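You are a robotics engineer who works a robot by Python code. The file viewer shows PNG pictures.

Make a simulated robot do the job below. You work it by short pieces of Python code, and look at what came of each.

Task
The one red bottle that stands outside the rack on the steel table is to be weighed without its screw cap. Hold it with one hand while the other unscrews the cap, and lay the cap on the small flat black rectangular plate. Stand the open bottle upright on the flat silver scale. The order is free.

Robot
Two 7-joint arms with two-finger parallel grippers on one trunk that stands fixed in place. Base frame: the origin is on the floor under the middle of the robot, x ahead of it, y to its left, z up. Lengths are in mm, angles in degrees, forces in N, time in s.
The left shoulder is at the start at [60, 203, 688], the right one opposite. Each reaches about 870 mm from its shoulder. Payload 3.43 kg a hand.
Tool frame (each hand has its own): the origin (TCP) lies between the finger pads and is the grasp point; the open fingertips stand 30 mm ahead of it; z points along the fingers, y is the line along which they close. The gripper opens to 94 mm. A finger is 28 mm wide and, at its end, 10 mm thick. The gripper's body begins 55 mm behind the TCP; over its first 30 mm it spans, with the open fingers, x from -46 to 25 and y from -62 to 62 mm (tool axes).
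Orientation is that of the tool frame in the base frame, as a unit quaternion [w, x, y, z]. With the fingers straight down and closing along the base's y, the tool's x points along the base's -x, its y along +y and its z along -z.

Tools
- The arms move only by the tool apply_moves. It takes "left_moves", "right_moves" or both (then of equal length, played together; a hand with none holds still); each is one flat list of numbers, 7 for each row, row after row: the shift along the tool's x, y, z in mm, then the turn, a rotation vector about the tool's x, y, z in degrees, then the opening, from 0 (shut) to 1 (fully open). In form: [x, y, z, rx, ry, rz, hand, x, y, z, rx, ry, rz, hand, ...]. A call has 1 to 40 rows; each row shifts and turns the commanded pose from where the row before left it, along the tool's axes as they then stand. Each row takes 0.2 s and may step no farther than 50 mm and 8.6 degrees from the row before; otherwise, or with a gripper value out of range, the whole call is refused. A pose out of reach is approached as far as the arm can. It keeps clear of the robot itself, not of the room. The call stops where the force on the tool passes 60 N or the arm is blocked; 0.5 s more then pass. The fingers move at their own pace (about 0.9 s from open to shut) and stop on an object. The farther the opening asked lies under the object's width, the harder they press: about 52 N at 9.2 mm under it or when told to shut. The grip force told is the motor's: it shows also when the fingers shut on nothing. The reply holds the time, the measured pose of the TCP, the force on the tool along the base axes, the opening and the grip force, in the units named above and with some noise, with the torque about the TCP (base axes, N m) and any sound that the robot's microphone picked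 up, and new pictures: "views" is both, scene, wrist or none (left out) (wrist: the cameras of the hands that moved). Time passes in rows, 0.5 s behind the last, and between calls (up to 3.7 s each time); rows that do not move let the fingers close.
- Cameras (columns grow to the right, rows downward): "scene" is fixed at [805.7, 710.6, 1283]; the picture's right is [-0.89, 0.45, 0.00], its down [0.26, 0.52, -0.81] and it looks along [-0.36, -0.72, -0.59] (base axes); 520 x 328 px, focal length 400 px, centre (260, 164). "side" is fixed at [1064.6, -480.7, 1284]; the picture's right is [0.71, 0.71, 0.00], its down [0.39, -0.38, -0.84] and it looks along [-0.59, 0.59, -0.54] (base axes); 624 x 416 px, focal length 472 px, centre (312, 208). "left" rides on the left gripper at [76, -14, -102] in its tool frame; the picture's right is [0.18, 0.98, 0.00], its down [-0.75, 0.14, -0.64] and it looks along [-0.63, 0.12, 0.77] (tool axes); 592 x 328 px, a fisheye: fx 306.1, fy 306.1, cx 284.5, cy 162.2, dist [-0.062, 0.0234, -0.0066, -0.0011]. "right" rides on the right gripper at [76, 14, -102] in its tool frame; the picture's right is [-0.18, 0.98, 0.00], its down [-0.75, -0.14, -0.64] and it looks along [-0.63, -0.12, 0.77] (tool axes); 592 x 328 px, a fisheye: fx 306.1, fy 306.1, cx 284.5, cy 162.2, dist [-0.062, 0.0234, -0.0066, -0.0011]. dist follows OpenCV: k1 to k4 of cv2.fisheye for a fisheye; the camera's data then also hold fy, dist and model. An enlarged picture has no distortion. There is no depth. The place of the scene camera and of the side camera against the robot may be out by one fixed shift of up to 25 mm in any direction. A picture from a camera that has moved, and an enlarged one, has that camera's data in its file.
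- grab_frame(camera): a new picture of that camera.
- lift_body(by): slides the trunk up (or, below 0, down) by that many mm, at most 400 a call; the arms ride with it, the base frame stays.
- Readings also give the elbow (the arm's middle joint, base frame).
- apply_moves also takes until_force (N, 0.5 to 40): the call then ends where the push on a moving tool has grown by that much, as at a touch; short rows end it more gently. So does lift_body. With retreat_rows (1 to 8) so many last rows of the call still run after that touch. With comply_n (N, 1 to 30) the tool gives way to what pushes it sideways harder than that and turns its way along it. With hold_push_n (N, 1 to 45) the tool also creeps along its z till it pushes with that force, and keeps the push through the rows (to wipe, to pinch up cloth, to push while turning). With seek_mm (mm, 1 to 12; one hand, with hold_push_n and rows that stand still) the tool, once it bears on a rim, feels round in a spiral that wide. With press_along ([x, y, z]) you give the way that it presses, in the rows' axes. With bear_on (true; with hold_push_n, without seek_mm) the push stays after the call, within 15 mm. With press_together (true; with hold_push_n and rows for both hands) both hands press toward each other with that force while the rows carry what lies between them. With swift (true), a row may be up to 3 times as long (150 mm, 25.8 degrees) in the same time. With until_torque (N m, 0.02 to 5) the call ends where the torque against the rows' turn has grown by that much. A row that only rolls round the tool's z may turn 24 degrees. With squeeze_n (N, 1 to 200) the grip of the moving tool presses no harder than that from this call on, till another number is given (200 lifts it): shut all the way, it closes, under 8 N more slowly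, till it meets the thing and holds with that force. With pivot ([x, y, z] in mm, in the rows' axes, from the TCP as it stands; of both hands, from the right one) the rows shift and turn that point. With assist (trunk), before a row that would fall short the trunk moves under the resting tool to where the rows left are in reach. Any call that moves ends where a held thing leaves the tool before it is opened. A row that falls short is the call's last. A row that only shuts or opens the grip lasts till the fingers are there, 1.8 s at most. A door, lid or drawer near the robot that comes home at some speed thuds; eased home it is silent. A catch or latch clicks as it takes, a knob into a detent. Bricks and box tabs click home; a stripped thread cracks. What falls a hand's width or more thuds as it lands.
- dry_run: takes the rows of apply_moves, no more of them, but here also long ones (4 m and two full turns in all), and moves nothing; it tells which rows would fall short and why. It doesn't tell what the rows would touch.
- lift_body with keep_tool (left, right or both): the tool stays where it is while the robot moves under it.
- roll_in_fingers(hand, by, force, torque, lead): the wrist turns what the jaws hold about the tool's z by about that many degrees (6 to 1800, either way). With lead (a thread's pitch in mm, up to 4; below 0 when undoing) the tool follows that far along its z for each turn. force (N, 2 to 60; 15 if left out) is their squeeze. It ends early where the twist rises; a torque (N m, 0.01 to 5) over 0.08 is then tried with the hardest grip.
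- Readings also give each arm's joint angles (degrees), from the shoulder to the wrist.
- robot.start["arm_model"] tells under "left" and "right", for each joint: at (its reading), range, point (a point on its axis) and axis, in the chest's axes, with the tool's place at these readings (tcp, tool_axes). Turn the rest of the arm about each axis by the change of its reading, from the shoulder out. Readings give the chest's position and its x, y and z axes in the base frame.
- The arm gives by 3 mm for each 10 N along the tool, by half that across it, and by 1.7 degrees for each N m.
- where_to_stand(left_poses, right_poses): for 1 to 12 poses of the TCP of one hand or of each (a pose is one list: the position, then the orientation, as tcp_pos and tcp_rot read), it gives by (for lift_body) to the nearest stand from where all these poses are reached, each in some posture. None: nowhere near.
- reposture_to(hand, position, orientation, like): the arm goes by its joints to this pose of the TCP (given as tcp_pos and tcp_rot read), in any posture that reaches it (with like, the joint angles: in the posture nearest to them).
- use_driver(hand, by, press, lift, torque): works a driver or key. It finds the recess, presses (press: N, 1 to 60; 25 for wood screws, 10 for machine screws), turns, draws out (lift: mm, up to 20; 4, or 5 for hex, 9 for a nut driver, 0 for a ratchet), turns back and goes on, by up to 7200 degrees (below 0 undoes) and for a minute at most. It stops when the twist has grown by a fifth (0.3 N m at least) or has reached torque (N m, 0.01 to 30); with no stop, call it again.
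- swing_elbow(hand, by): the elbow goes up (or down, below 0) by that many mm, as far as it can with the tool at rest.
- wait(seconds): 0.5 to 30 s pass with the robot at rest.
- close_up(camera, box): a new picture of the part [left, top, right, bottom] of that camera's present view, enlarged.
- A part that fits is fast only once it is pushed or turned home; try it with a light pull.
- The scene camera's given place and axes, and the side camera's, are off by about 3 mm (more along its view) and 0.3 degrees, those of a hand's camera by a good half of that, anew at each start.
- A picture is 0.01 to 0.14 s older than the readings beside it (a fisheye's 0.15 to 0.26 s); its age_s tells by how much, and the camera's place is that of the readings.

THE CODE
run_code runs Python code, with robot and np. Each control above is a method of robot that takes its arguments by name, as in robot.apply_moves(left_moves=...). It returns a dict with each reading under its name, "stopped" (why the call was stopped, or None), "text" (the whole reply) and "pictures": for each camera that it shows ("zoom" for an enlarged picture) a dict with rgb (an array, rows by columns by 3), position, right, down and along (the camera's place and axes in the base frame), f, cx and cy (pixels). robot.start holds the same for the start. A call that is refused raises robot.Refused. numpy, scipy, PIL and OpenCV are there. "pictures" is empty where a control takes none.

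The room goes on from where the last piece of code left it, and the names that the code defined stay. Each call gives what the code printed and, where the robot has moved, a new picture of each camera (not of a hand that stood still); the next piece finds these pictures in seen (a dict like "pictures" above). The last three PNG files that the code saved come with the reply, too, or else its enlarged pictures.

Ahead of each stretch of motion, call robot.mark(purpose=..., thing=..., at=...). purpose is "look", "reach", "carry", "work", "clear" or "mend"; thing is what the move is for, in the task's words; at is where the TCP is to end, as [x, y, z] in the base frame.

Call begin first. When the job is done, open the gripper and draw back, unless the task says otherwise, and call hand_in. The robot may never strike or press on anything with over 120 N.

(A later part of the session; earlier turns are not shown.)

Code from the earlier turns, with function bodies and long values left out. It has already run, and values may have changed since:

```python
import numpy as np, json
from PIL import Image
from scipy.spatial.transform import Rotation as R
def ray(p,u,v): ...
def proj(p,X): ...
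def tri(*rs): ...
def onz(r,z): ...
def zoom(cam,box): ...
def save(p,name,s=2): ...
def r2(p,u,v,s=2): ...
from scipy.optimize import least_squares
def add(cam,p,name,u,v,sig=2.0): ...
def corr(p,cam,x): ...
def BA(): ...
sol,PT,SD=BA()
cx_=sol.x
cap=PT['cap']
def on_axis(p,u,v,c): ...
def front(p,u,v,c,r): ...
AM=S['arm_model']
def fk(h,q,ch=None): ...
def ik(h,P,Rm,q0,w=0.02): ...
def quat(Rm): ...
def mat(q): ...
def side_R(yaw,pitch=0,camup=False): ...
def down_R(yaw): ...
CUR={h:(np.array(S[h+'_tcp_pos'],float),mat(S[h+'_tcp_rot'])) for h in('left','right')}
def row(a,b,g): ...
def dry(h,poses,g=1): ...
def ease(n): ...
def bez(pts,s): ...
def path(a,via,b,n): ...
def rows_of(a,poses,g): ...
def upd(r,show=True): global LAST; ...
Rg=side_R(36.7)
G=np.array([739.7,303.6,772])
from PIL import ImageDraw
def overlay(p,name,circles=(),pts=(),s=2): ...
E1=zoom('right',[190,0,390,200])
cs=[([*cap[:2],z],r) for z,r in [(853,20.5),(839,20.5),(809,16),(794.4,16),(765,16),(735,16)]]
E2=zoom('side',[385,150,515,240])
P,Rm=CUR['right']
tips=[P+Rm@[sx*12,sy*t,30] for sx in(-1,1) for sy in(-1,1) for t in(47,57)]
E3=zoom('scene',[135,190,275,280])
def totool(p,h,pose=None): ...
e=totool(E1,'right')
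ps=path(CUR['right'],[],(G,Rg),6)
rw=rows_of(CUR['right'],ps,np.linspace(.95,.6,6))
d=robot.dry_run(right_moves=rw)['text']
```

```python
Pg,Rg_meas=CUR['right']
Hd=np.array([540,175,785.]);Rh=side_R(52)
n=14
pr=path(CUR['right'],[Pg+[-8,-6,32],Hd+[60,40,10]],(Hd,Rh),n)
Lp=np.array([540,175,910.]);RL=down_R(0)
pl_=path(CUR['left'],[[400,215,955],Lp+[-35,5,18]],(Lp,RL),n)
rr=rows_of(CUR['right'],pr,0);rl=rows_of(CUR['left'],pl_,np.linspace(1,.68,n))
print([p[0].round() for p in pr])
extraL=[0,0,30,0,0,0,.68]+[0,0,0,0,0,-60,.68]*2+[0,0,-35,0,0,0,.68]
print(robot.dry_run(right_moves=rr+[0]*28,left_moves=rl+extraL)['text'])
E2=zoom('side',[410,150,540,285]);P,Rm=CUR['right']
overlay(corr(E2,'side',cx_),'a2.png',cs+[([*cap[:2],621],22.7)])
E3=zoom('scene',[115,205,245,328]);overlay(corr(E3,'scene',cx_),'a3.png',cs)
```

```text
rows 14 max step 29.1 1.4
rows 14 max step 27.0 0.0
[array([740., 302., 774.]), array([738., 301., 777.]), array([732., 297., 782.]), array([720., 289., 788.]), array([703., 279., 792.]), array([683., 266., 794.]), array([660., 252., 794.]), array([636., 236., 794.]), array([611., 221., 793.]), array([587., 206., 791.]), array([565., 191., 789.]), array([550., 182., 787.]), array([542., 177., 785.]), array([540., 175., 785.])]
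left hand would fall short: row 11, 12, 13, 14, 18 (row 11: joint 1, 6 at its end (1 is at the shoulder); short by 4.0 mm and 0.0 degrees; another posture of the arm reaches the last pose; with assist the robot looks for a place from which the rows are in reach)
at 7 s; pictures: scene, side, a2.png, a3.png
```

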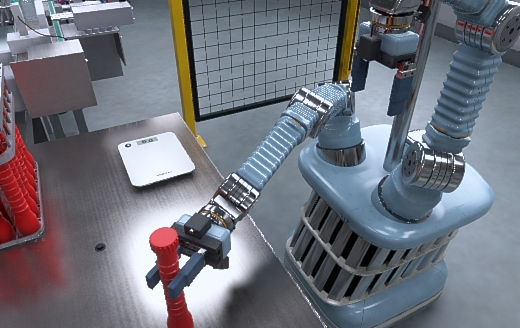

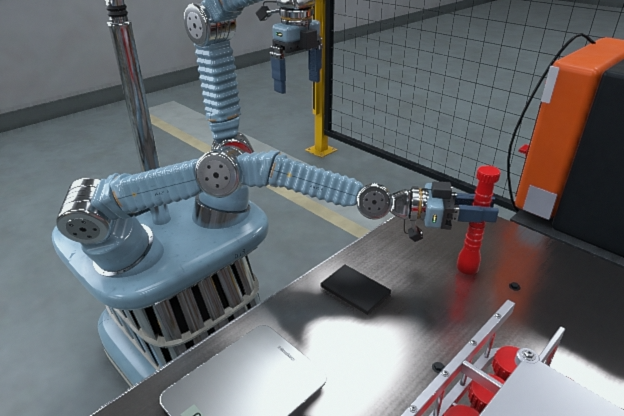

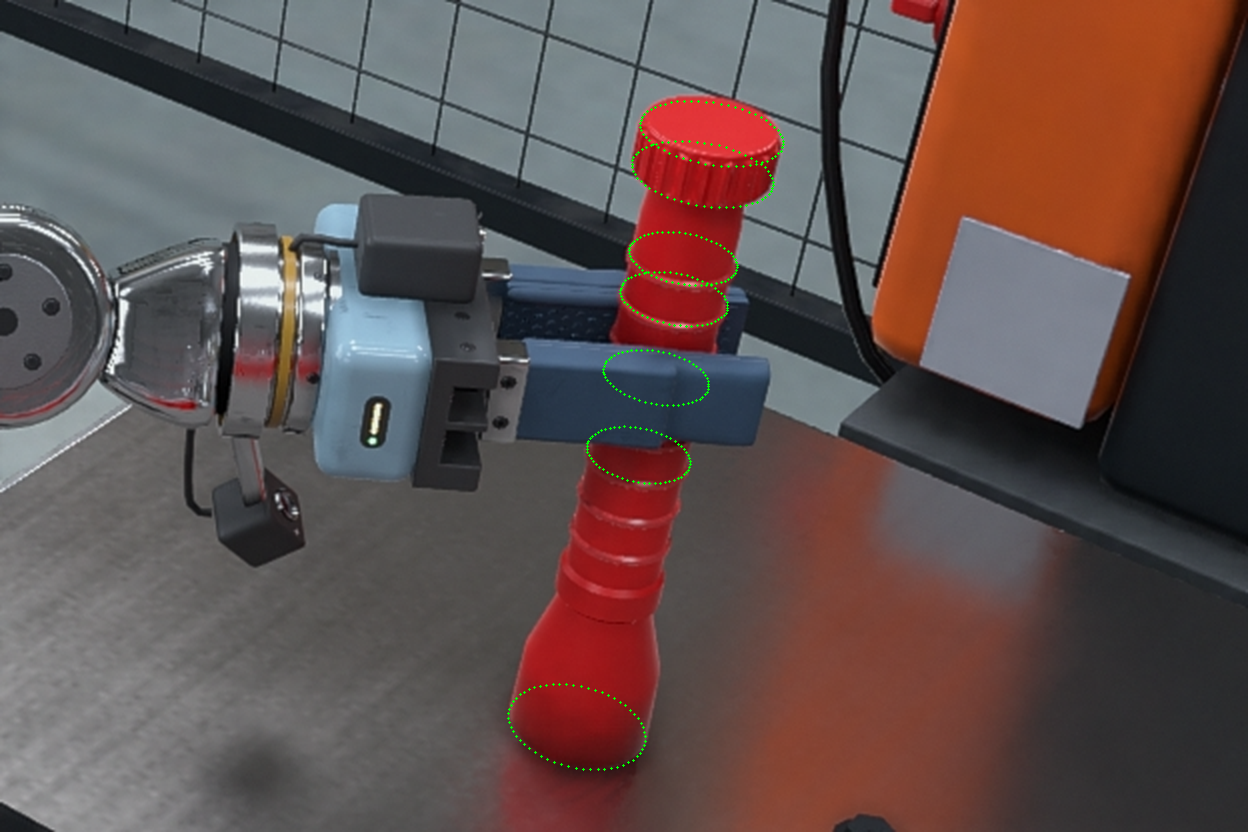

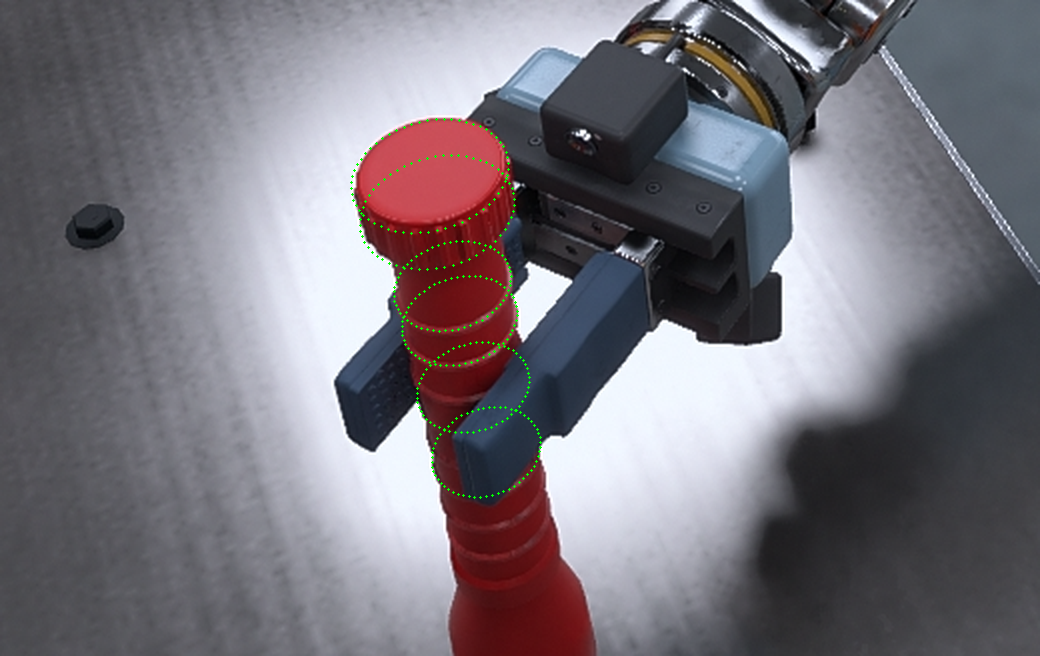

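```python
print(robot.dry_run(left_moves=rl))
rng=np.random.default_rng(0)
def scan(h,P,Rm):
    lo,hi=np.array(AM[h]['range']).T;out=[]
    for j3 in range(-40,141,15):
        best=None
        for q0 in ([30,30,j3,60,0,90,0],[80,20,j3,60,0,90,0],[-30,30,j3,60,0,90,0]):
            def f(q):
                p,r,_=fk(h,q);return np.r_[p-P,200*R.from_matrix(r@Rm.T).as_rotvec(),5*(q[2]-j3)]
            s=least_squares(f,np.array(q0,float),bounds=(lo,hi),max_nfev=60)
            if np.linalg.norm(s.fun)<.5:
                k=tuple(s.x.round())
                if k not in out: out.append(k);print('  ',s.x.round(),fk(h,s.x)[2][3].round())
for P in ([540,175,910],[616,84,664]):
    print(P);scan('left',np.array(P,float),RL)
```

```text
{'stopped': None, 'text': 'left hand would fall short: row 11, 12, 13 (row 11: joint 1, 6 at its end (1 is at the shoulder); short by 4.0 mm and 0.0 degrees; another posture of the arm reaches the last pose; with assist the robot looks for a place from which the rows are in reach)', 'left hand would fall short': 'row 11, 12, 13 (row 11: joint 1, 6 at its end (1 is at the shoulder); short by 4.0 mm and 0.0 degrees; another posture of the arm reaches the last pose; with assist the robot looks for a place from which the rows are in reach)', 'pictures': {}}
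[540, 175, 910]
   [-36.  36. -40.  42.   2. 110.   2.] [255. 187. 973.]
   [-30.  34. -25.  42.  -7. 110.   7.] [256. 203. 973.]
   [-24.  33. -10.  42. -15. 111.  11.] [259. 218. 970.]
   [-18.  32.   5.  42. -23. 112.  14.] [264. 231. 965.]
   [-11.  33.  20.  42. -31. 114.  18.] [270. 243. 959.]
[616, 84, 664]
   [-37.  52. -40.  65.  11.  74.   6.] [303. 122. 920.]
   [-30.  49. -25.  65.  -1.  74.  13.] [309. 152. 922.]
   [-23.  47. -10.  65. -13.  75.  19.] [316. 180. 919.]
   [-15.  46.   5.  65. -23.  76.  25.] [324. 206. 910.]
   [ -7.  48.  20.  65. -34.  79.  31.] [334. 230. 897.]
   [  0.  51.  35.  65. -45.  84.  36.] [344. 251. 878.]
   [  7.  55.  50.  65. -56.  89.  41.] [356. 269. 852.]
   [ 11.  62.  65.  65. -68.  96.  45.] [369. 280. 820.]
   [ 14.  69.  80.  65. -81. 105.  47.] [383. 283. 781.]
   [ 15.  78.  95.  65. -95. 115.  48.] [394. 273. 740.]
at 7 s; pictures: scene, side
```

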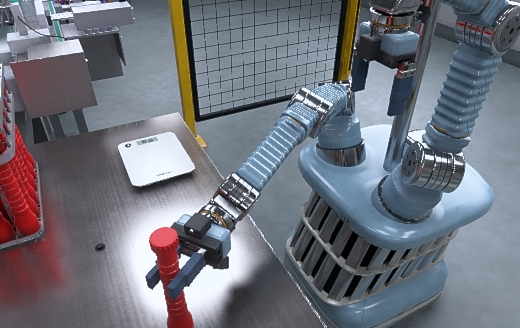

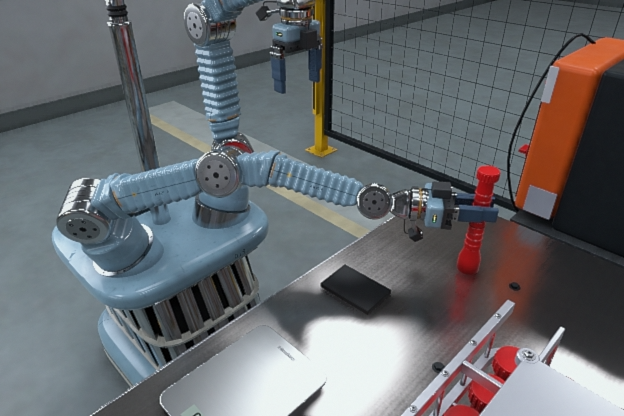

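```python
qa=np.array(LAST['left_joint angles']);qb=np.array([-18,32,5,42,-23,112,14.])
for s in np.linspace(0,1,7):
    p,r,pts=fk('left',qa+(qb-qa)*s);print(p.round(),r[:,2].round(2),pts[3].round())
import io,contextlib
def test(Lp,via,n=14):
    Lp=np.array(Lp,float)
    with contextlib.redirect_stdout(io.StringIO()):
        p1=path(CUR['left'],via,(Lp,RL),n)
        r1=rows_of(CUR['left'],p1,.7)
        p2=p1+[(Lp-[0,0,30],RL),(Lp+[0,0,5],RL)]+path((Lp,RL),[[610,90,850]],(np.array([616,84,664.]),RL),12)
        r2_=rows_of(CUR['left'],p2,.7)
    print(Lp,via,'\n   ',robot.dry_run(left_moves=r1)['text'][:140],'\n   ',robot.dry_run(left_moves=r2_)['text'][:160])
test([540,175,905],[])
test([540,175,905],[[400,290,950],[490,240,925]])
test([540,200,905],[[360,340,950],[470,300,925]])
test([510,175,905],[])
test([490,150,905],[])
test([520,130,905],[])
```

```text
[308. 222. 966.] [-0.  0. -1.] [  22.  201. 1031.]
[325. 258. 986.] [ 0.07 -0.1  -0.99] [  35.  258. 1028.]
[359. 285. 987.] [ 0.09 -0.17 -0.98] [  70.  300. 1019.]
[406. 292. 975.] [ 0.08 -0.2  -0.98] [ 119.  320. 1007.]
[457. 275. 955.] [ 0.04 -0.19 -0.98] [173. 315. 995.]
[503. 234. 933.] [ 0.01 -0.12 -0.99] [224. 284. 981.]
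[537. 173. 914.] [ 0.01 -0.   -1.  ] [261. 231. 967.]
[540. 175. 905.] [] 
    every row is in reach 
    left hand would fall short: row 22, 23, 24, 25, 26, 27, 28 (row 22: the arm would meet the other arm; short by 29.0 mm and 0.0 degrees; another posture of the a
[540. 175. 905.] [[400, 290, 950], [490, 240, 925]] 
    every row is in reach 
    left hand would fall short: row 22, 23, 24, 25, 26, 27, 28 (row 22: the arm would meet the other arm; short by 29.0 mm and 0.0 degrees; another posture of the a
[540. 200. 905.] [[360, 340, 950], [470, 300, 925]] 
    every row is in reach 
    left hand would fall short: row 22, 23, 24, 25, 26, 27, 28 (row 22: the arm would meet the other arm; short by 31.0 mm and 0.0 degrees; another posture of the a
[510. 175. 905.] [] 
    every row is in reach 
    left hand would fall short: row 21, 22, 23, 24, 25, 26, 27, 28 (row 21: the arm would meet the other arm; short by 6.0 mm and 0.0 degrees; another posture of th
[490. 150. 905.] [] 
    every row is in reach 
    left hand would fall short: row 21, 22, 23, 24, 25, 26, 27, 28 (row 21: the arm would meet the other arm; short by 10.0 mm and 0.0 degrees; another posture of t
[520. 130. 905.] [] 
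    every row is in reach 
    left hand would fall short: row 21, 22, 23, 24, 25, 26, 27, 28 (row 21: the arm would meet the other arm; short by 4.0 mm and 0.0 degrees; another posture of th
at 7 s; pictures: scene, side
```

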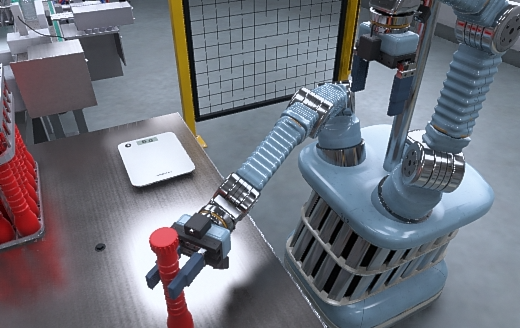

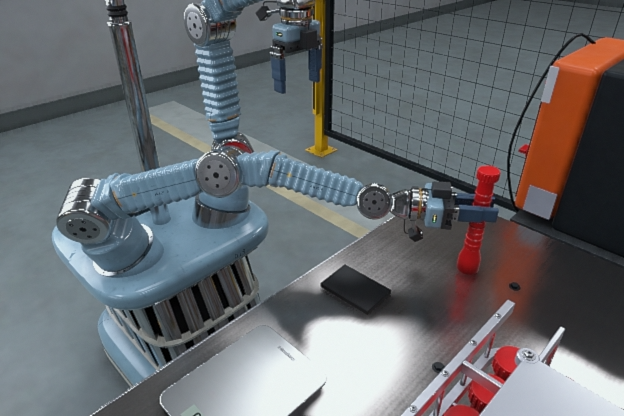

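```python
Lp=np.array([535,180,912.]);Hd=np.array([535,180,784.]);Rh=side_R(52)
robot.mark(purpose='reach',thing='the screw cap',at=[535,180,880])
r=upd(robot.reposture_to(hand='left',position=Lp.tolist(),orientation=[float(v) for v in quat(RL)],like=[-22,32,-7,43,-16,111,11]))
pr=path(CUR['right'],[CUR['right'][0]+[-6,-4,30],Hd+[60,36,2]],(Hd,Rh),12)
rr=rows_of(CUR['right'],pr,0)
d=robot.dry_run(right_moves=rr)['text'];print(d)
if d.startswith('every') and r['stopped'] is None and np.linalg.norm(CUR['left'][0]-Lp)<6:
    robot.mark(purpose='carry',thing='the red bottle',at=Hd.tolist())
    upd(robot.apply_moves(right_moves=rr))
```

```text
t: 11.0
left_tcp_pos: [535.4, 180.5, 911.6]
left_tcp_rot: [0.0, -0.002, 1.0, -0.001]
left_ft_force: [0.5, -0.5, 0.0]
left_wrist_torque: [-0.05, -0.01, -0.01]
left_grip_width: 94.0
left_grip_force: 0.0
left_joint angles: [-23.1, 30.5, -7.2, 44.1, -16.6, 110.4, 11.8]
left_elbow: [251.9, 225.9, 977.0]
right_tcp_pos: [740.8, 302.6, 772.6]
right_tcp_rot: [0.673, -0.224, 0.67, 0.221]
right_ft_force: [0.8, 0.1, 0.3]
right_wrist_torque: [0.02, -0.02, 0.0]
right_grip_width: 30.6
right_grip_force: 52.3
right_joint angles: [-47.7, 78.8, -34.6, 39.3, -10.2, -13.6, 27.4]
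right_elbow: [304.6, 8.2, 807.3]
trunk travel left (down, up): [-243.0, 7.0]
chest position: [2.4, 1.2, 687.1]
chest axes: [[1.0, 0.0, -0.003], [0.0, 1.0, -0.0013], [0.003, 0.0013, 1.0]]
rows 12 max step 34.6 1.7
every row is in reach
t: 13.8
left_tcp_pos: [535.5, 180.2, 911.6]
left_tcp_rot: [0.0, -0.002, 1.0, -0.001]
left_ft_force: [0.3, 0.1, -0.6]
left_wrist_torque: [0.06, 0.02, -0.02]
left_grip_width: 94.0
left_grip_force: 0.0
left_joint angles: [-23.1, 30.6, -7.2, 44.2, -16.6, 110.4, 11.7]
left_elbow: [251.9, 225.9, 977.0]
right_tcp_pos: [533.3, 179.9, 784.9]
right_tcp_rot: [0.636, -0.307, 0.637, 0.31]
right_ft_force: [-0.3, 0.5, 0.2]
right_wrist_torque: [0.02, 0.01, 0.01]
right_grip_width: 30.5
right_grip_force: 52.1
right_joint angles: [-61.8, 38.7, -34.0, 113.9, -26.2, -51.0, 21.3]
right_elbow: [191.7, -101.9, 990.5]
right joints allow a turn about the tool's z of: [320.0, -180.0]
trunk travel left (down, up): [-243.0, 7.0]
chest position: [2.1, 0.8, 687.5]
chest axes: [[1.0, 0.0, -0.0025], [0.0, 1.0, -0.0008], [0.0025, 0.0008, 1.0]]
at 14 s; pictures: scene, right, left, side
```

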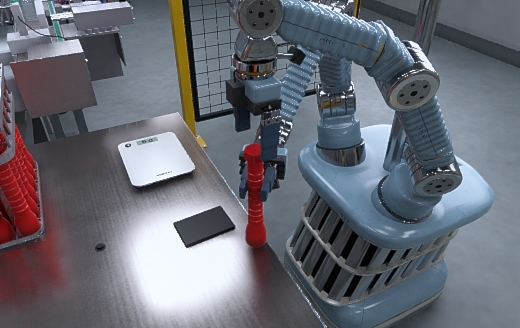

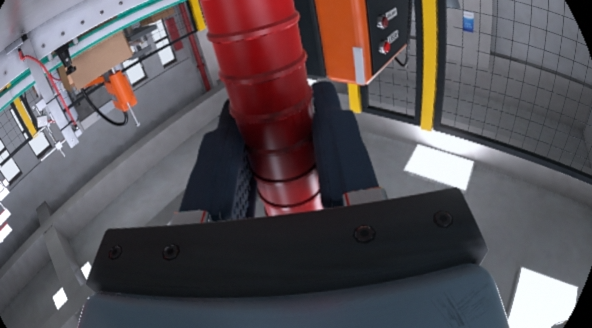

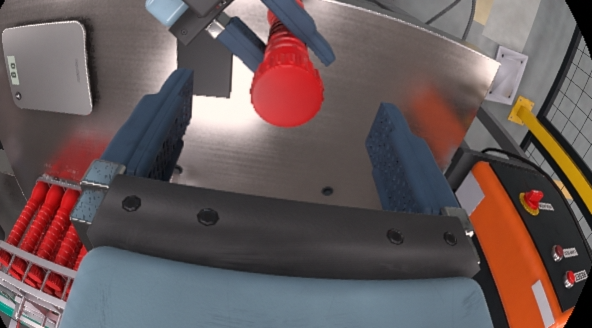

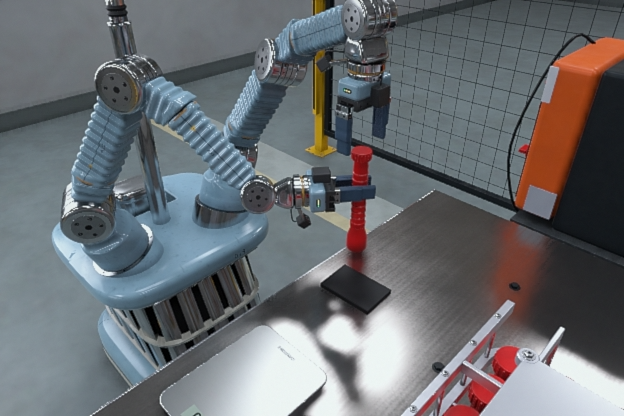

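```python
F1=zoom('side',[315,105,415,171]);F2=zoom('scene',[210,105,306,170]);F3=zoom('left',[160,30,420,170])
save(F1,'a1.png');save(F2,'a2.png');save(F3,'a3.png')
```

```text
at 14 s; pictures: a1.png, a2.png, a3.png
```

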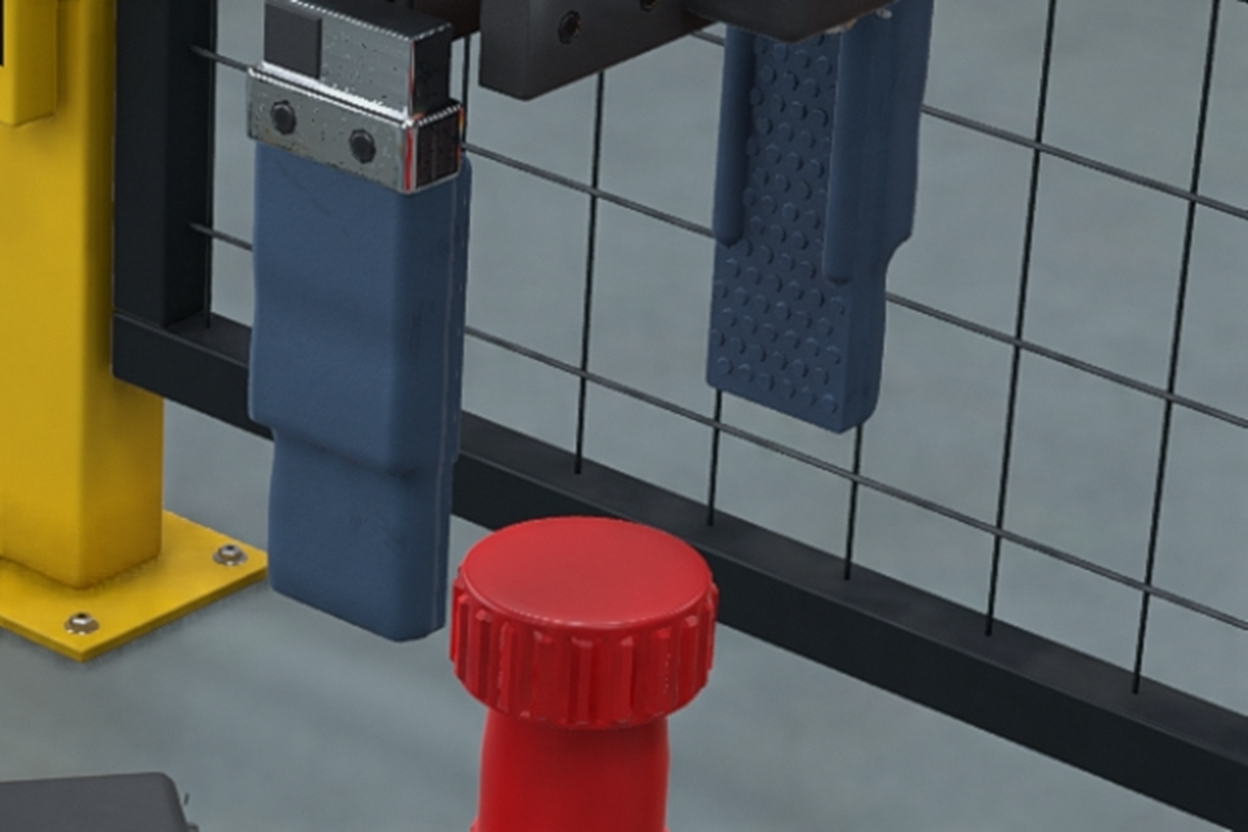

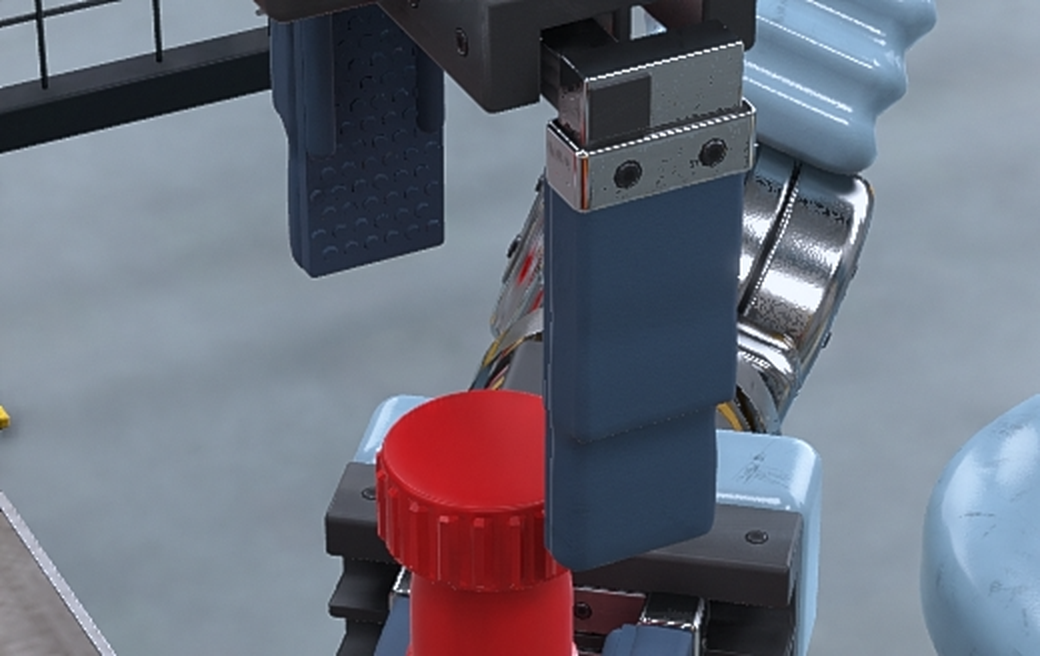

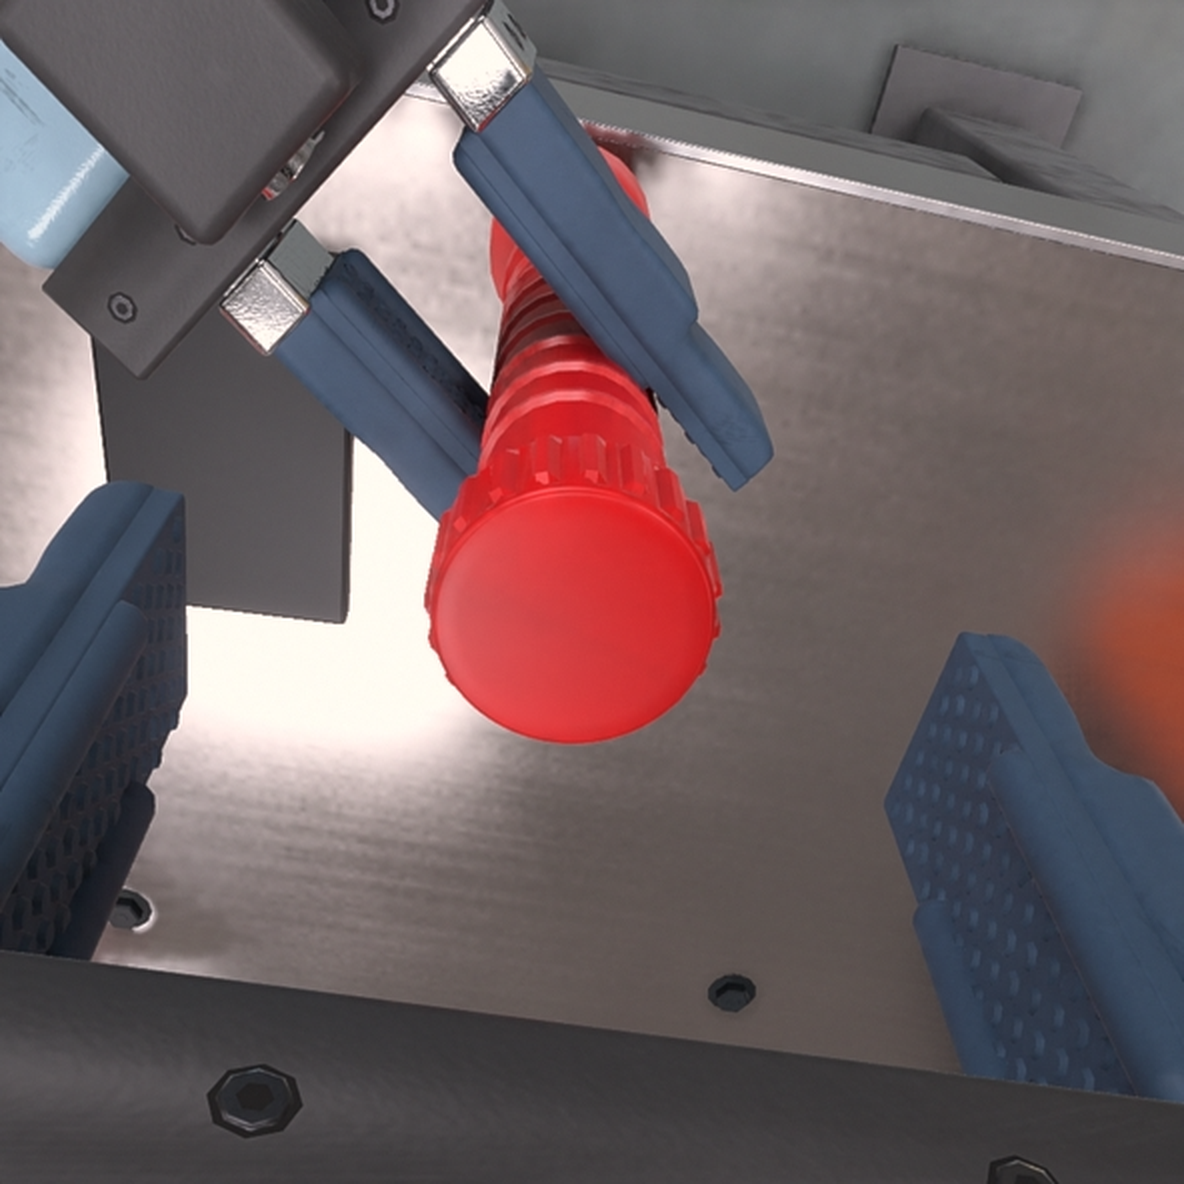

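```python
cams3=[totool(corr(F1,'side',cx_),'left'),totool(corr(F2,'scene',cx_),'left'),totool(F3,'left')]
ob=[(0,(1,1),707,383),(0,(-1,1),842,433),(0,(-1,-1),445,627),(1,(-1,-1),312,278),(1,(1,-1),444,245),(1,(-1,1),546,548),(2,(1,-1),184,492),(2,(-1,-1),187,694),(2,(1,1),961,632),(2,(-1,1),884,805)]
rim=[(0,580,517),(0,458,570),(0,713,578),(0,590,627),(0,500,531),(0,680,540),(1,495,390),(1,383,455),(1,470,509),(1,420,409),(1,540,398),(2,570,743),(2,434,620),(2,715,615),(2,578,489),(2,470,704),(2,670,709)]
def res(x):
    w,g,rad=x[:3];c=x[3:6];r=[[(g-47)/1,(w-14)/1],x[6:15]/3]
    cc=[dict(p,position=p['position']+x[6+3*i:9+3*i]) for i,p in enumerate(cams3)]
    for i,s,u,v in ob:r.append(((proj(cc[i],[s[0]*w,s[1]*g,30])+.5)*2-.5-[u,v])/2)
    for i,u,v in rim:r.append([(np.linalg.norm((onz(r2(cc[i],u,v),c[2])-c))-rad)/.4])
    return np.concatenate(r)
s=least_squares(res,np.r_[14,47,20,0,0,44,np.zeros(9)]);print(s.cost,s.x.round(1),np.sqrt(np.diag(np.linalg.inv(s.jac.T@s.jac))).round(1))
capT=s.x[3:6];print('cap base',CUR['left'][0]+CUR['left'][1]@capT,'right tcp',CUR['right'][0])
```

```text
7.9009429213423275 [13.7 47.8 19.2 -0.9  1.3 42.2 -0.7  1.8  0.4 -1.9 -0.7 -0.6 -1.7 -0.5
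 -2.6] [0.1 0.2 0.1 0.2 0.2 0.2 1.6 2.  1.2 1.  2.  1.5 0.4 0.1 0.7]
cap base [536.38093552 181.38133693 869.37264701] right tcp [533.3 179.9 784.9]
at 14 s; pictures: none, as the robot has not moved
```

```python
P,Rm=CUR['left'];T=P+Rm@[capT[0],capT[1],capT[2]-30+14]
robot.mark(purpose='reach',thing='the screw cap',at=T.tolist())
rl=rows_of(CUR['left'],path(CUR['left'],[],(T,Rm),4),np.linspace(.85,.54,4))
upd(robot.apply_moves(left_moves=rl));print(T)
F1=zoom('side',[315,115,415,181]);F3=zoom('left',[190,60,390,200])
save(F1,'a1.png');save(F3,'a3.png',1)
```

```text
rows 4 max step 8.8 0.0
t: 14.8
left_tcp_pos: [535.3, 181.6, 886.1]
left_tcp_rot: [-0.001, -0.002, 1.0, -0.002]
left_ft_force: [-1.6, 0.0, -0.5]
left_wrist_torque: [0.02, -0.01, 0.0]
left_grip_width: 50.2
left_grip_force: 0.2
left_joint angles: [-22.5, 27.9, -7.2, 53.0, -16.3, 104.3, 12.8]
left_elbow: [239.3, 239.0, 983.1]
right_tcp_pos: [533.6, 180.0, 784.7]
right_tcp_rot: [0.635, -0.307, 0.637, 0.31]
right_ft_force: [0.2, -0.1, 0.3]
right_wrist_torque: [-0.01, -0.02, -0.01]
right_grip_width: 30.5
right_grip_force: 52.2
right_joint angles: [-61.8, 38.8, -34.0, 113.8, -26.2, -50.9, 21.3]
right_elbow: [191.7, -101.9, 990.5]
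left joints allow a turn about the tool's z of: [190.0, -170.0]
trunk travel left (down, up): [-243.0, 7.0]
chest position: [2.1, 0.9, 687.5]
chest axes: [[1.0, 0.0, -0.0025], [0.0, 1.0, -0.0008], [0.0025, 0.0008, 1.0]]
[536.38087152 181.41333677 885.37261501]
at 15 s; pictures: scene, right, left, side, a1.png, a3.png
```

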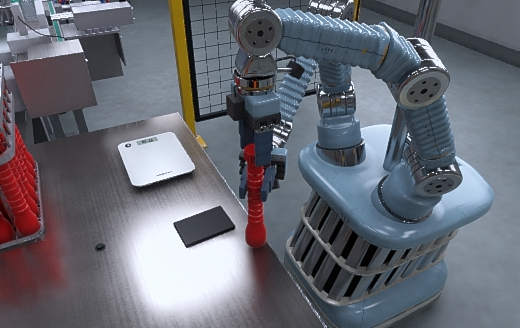

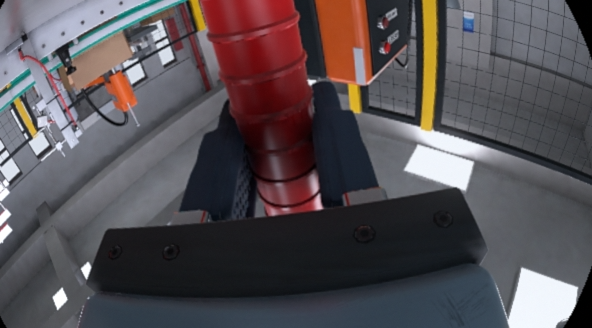

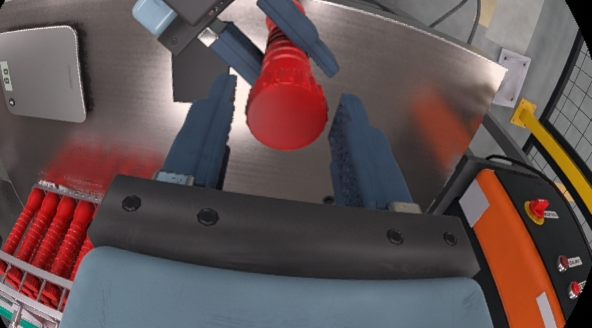

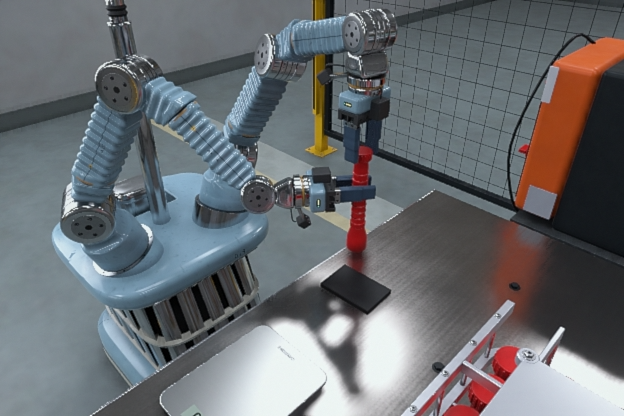

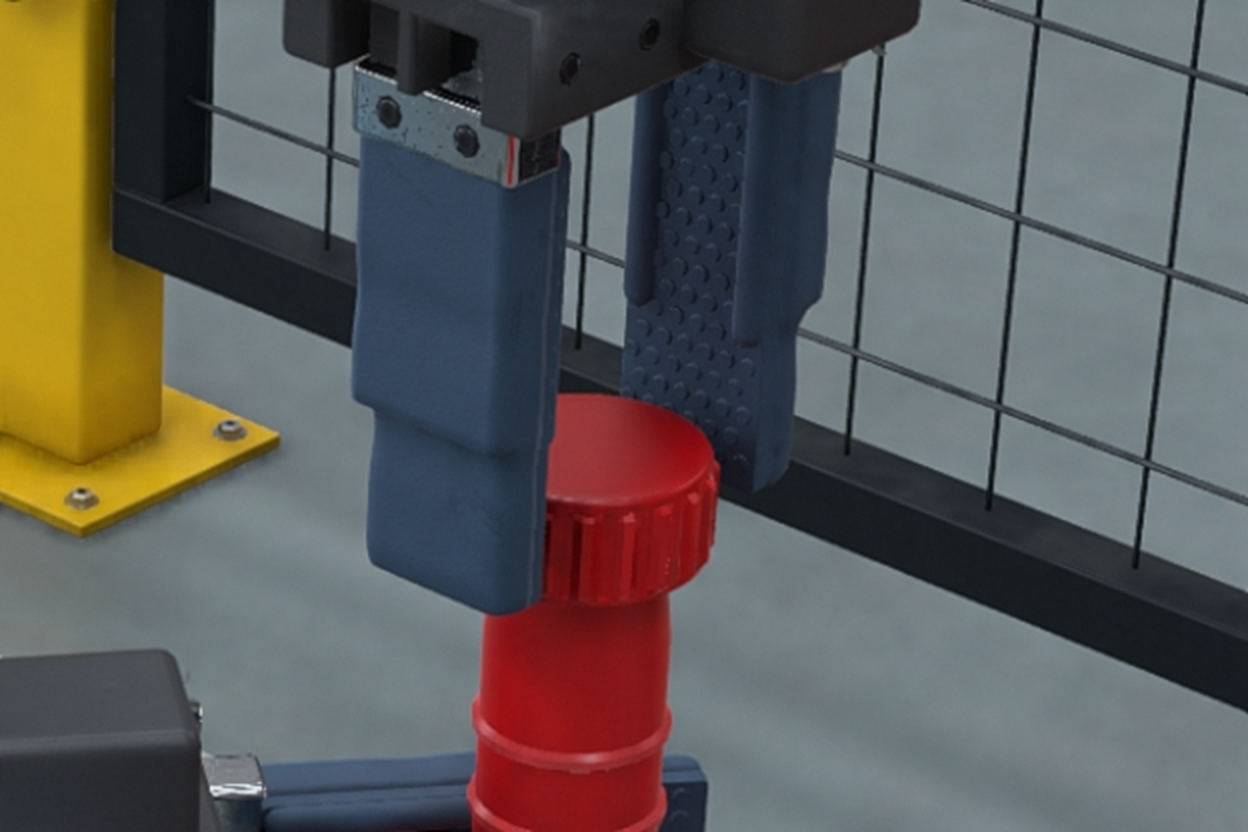

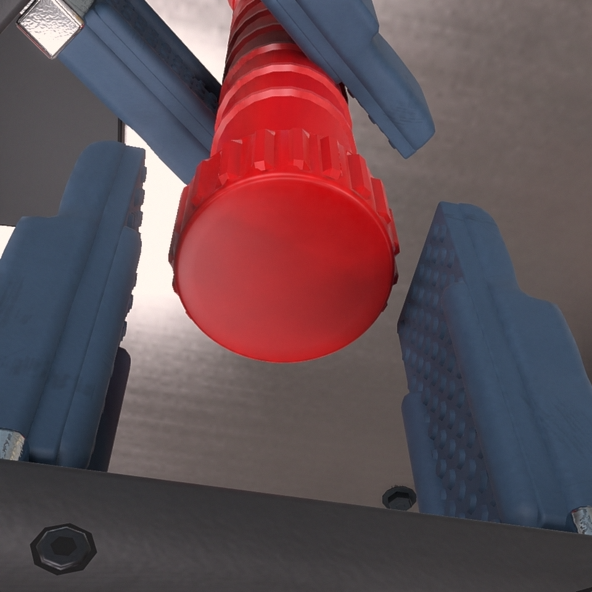

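```python
robot.mark(purpose='work',thing='the screw cap',at=(T+[0,0,5]).tolist())
r=upd(robot.apply_moves(left_moves=[-1.1,0,0.6,0,0,0,0.47, 0,0,0,0,0,0,0]))
if r['stopped'] is None and 35<r['left_grip_width']<44:
    upd(robot.roll_in_fingers(hand='left',by=-720,force=45,torque=3,lead=-3))
F1=zoom('side',[305,105,425,205]);save(F1,'a1.png')
```

```text
t: 15.9
left_tcp_pos: [536.5, 180.2, 884.2]
left_tcp_rot: [-0.001, -0.001, 1.0, 0.001]
left_ft_force: [-0.9, 0.3, 1.7]
left_wrist_torque: [-0.08, 0.05, -0.02]
left_grip_width: 37.6
left_grip_force: 51.8
left_joint angles: [-22.6, 28.1, -7.3, 53.0, -16.5, 104.2, 12.8]
left_elbow: [238.4, 236.6, 980.7]
right_tcp_pos: [533.4, 180.7, 785.2]
right_tcp_rot: [0.636, -0.306, 0.637, 0.31]
right_ft_force: [0.7, -0.9, -2.1]
right_wrist_torque: [0.15, 0.04, 0.01]
right_grip_width: 30.5
right_grip_force: 51.4
right_joint angles: [-61.8, 38.9, -33.9, 113.9, -26.0, -51.1, 21.3]
right_elbow: [191.1, -100.2, 990.6]
left joints allow a turn about the tool's z of: [190.0, -170.0]
trunk travel left (down, up): [-243.0, 7.0]
chest position: [2.1, 0.9, 687.5]
chest axes: [[1.0, 0.0, -0.0025], [0.0, 1.0, -0.0008], [0.0025, 0.0008, 1.0]]
t: 37.3
left_tcp_pos: [536.4, 181.9, 897.2]
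left_tcp_rot: [-0.006, 0.965, -0.261, -0.005]
left_ft_force: [0.2, -0.9, -0.3]
left_wrist_torque: [0.02, -0.02, 0.01]
left_grip_width: 37.8
left_grip_force: 40.8
left_joint angles: [-35.2, 31.7, -33.3, 49.1, -4.1, 105.9, 154.6]
left_elbow: [240.5, 202.2, 983.0]
right_tcp_pos: [534.9, 180.1, 785.9]
right_tcp_rot: [0.635, -0.307, 0.637, 0.312]
right_ft_force: [0.0, 0.1, -0.3]
right_wrist_torque: [-0.02, 0.0, 0.02]
right_grip_width: 30.0
right_grip_force: 52.0
right_joint angles: [-61.8, 38.7, -34.0, 113.8, -26.2, -50.8, 21.3]
right_elbow: [189.7, -101.0, 990.8]
trunk travel left (down, up): [-244.0, 6.0]
chest position: [2.1, 0.8, 687.5]
chest axes: [[1.0, 0.0, -0.0025], [0.0, 1.0, -0.0007], [0.0025, 0.0007, 1.0]]
fingers rolled: -510.0
strokes: 4
stopped: it has come off its thread and is still held
at 37 s; pictures: scene, left, side, a1.png
```

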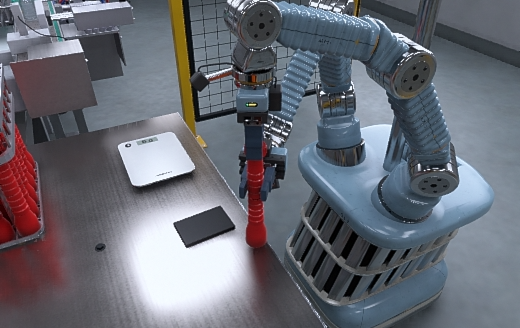

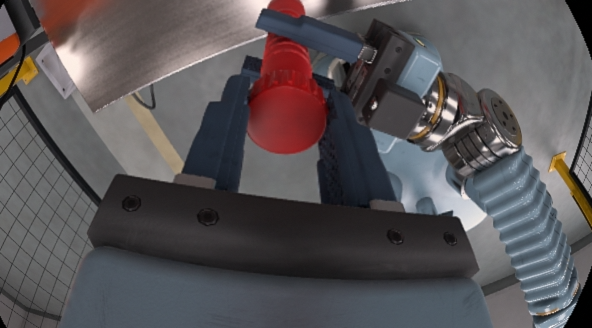

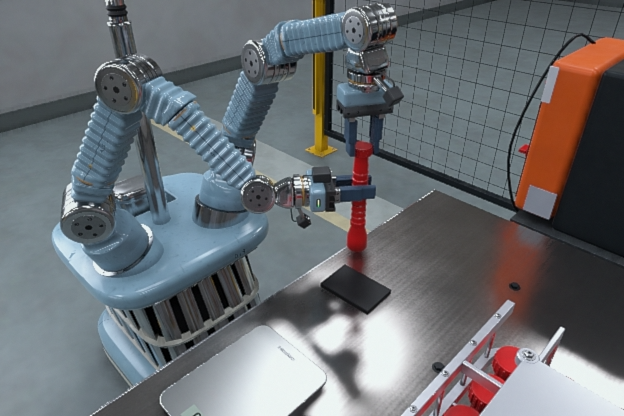

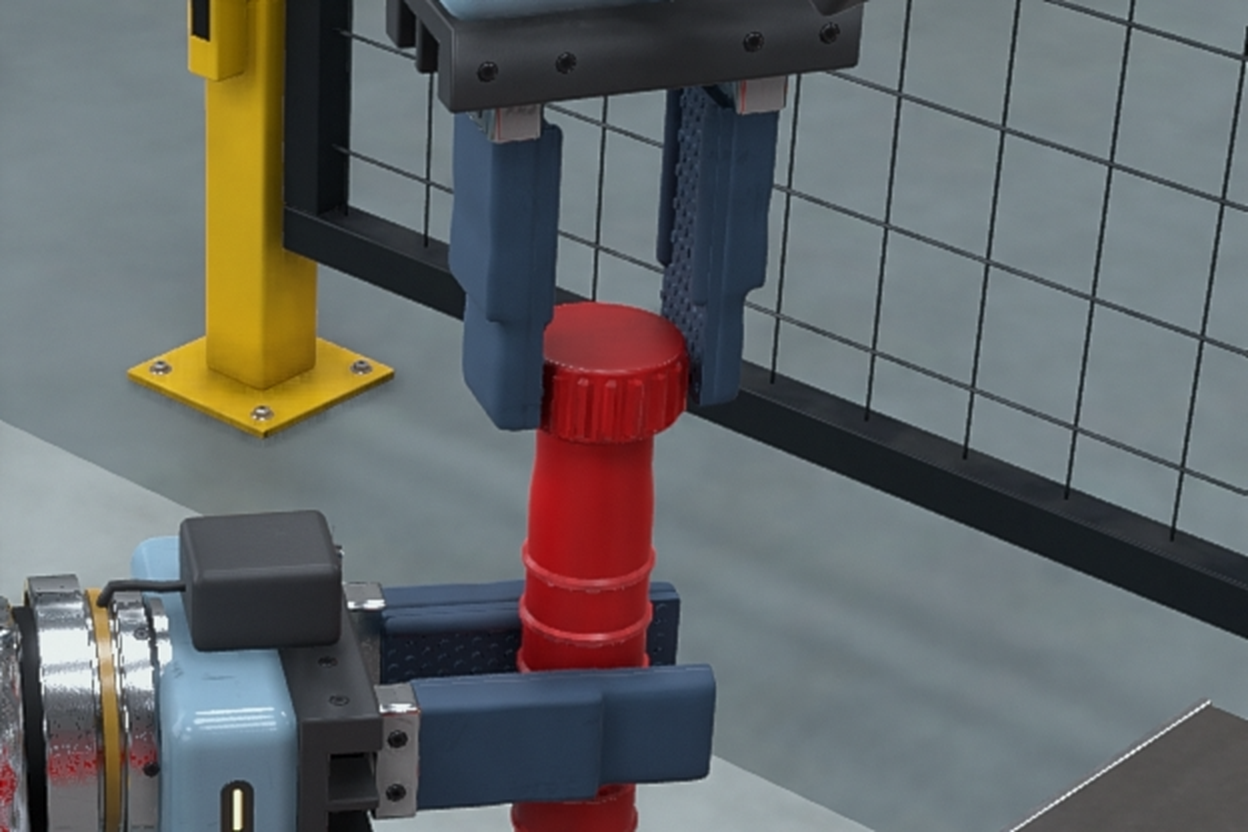

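```python
PL=np.mean([PT[k] for k in('p++','p+-','p-+','p--')],0)
robot.mark(purpose='carry',thing='the screw cap',at=(PL+[0,0,32]).tolist())
r=upd(robot.apply_moves(left_moves=[0,0,-4.5,0,0,0,0]*4,until_force=12))
F1=zoom('side',[305,105,425,205]);save(F1,'a1.png')
F2=zoom('side',[290,130,430,262]);F3=zoom('scene',[190,120,320,255])
P=CUR['right'][0]
cs2=[([P[0],P[1],z-772.5+P[2]],r_) for z,r_ in [(850,14),(809,16),(735,16),(690,17),(621,22.7)]]
overlay(corr(F2,'side',cx_),'a2.png',cs2);overlay(corr(F3,'scene',cx_),'a3.png',cs2)
```

```text
t: 38.6
left_tcp_pos: [535.3, 181.9, 913.8]
left_tcp_rot: [-0.006, 0.966, -0.26, -0.005]
left_ft_force: [0.1, -0.1, -0.1]
left_wrist_torque: [-0.02, 0.0, 0.02]
left_grip_width: 37.7
left_grip_force: 51.4
left_joint angles: [-33.6, 33.9, -33.0, 42.0, -3.2, 110.8, 153.8]
left_elbow: [252.0, 198.8, 977.8]
right_tcp_pos: [534.9, 180.1, 786.0]
right_tcp_rot: [0.635, -0.308, 0.637, 0.311]
right_ft_force: [0.5, 0.3, 0.8]
right_wrist_torque: [0.01, 0.0, 0.0]
right_grip_width: 30.0
right_grip_force: 52.2
right_joint angles: [-61.8, 38.7, -34.0, 113.8, -26.2, -50.8, 21.3]
right_elbow: [189.7, -101.0, 990.8]
left joints allow a turn about the tool's z of: [340.0, -20.0]
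trunk travel left (down, up): [-244.0, 6.0]
chest position: [2.1, 0.8, 687.5]
chest axes: [[1.0, 0.0, -0.0025], [0.0, 1.0, -0.0007], [0.0025, 0.0007, 1.0]]
at 39 s; pictures: scene, left, side, a1.png, a2.png, a3.png
```

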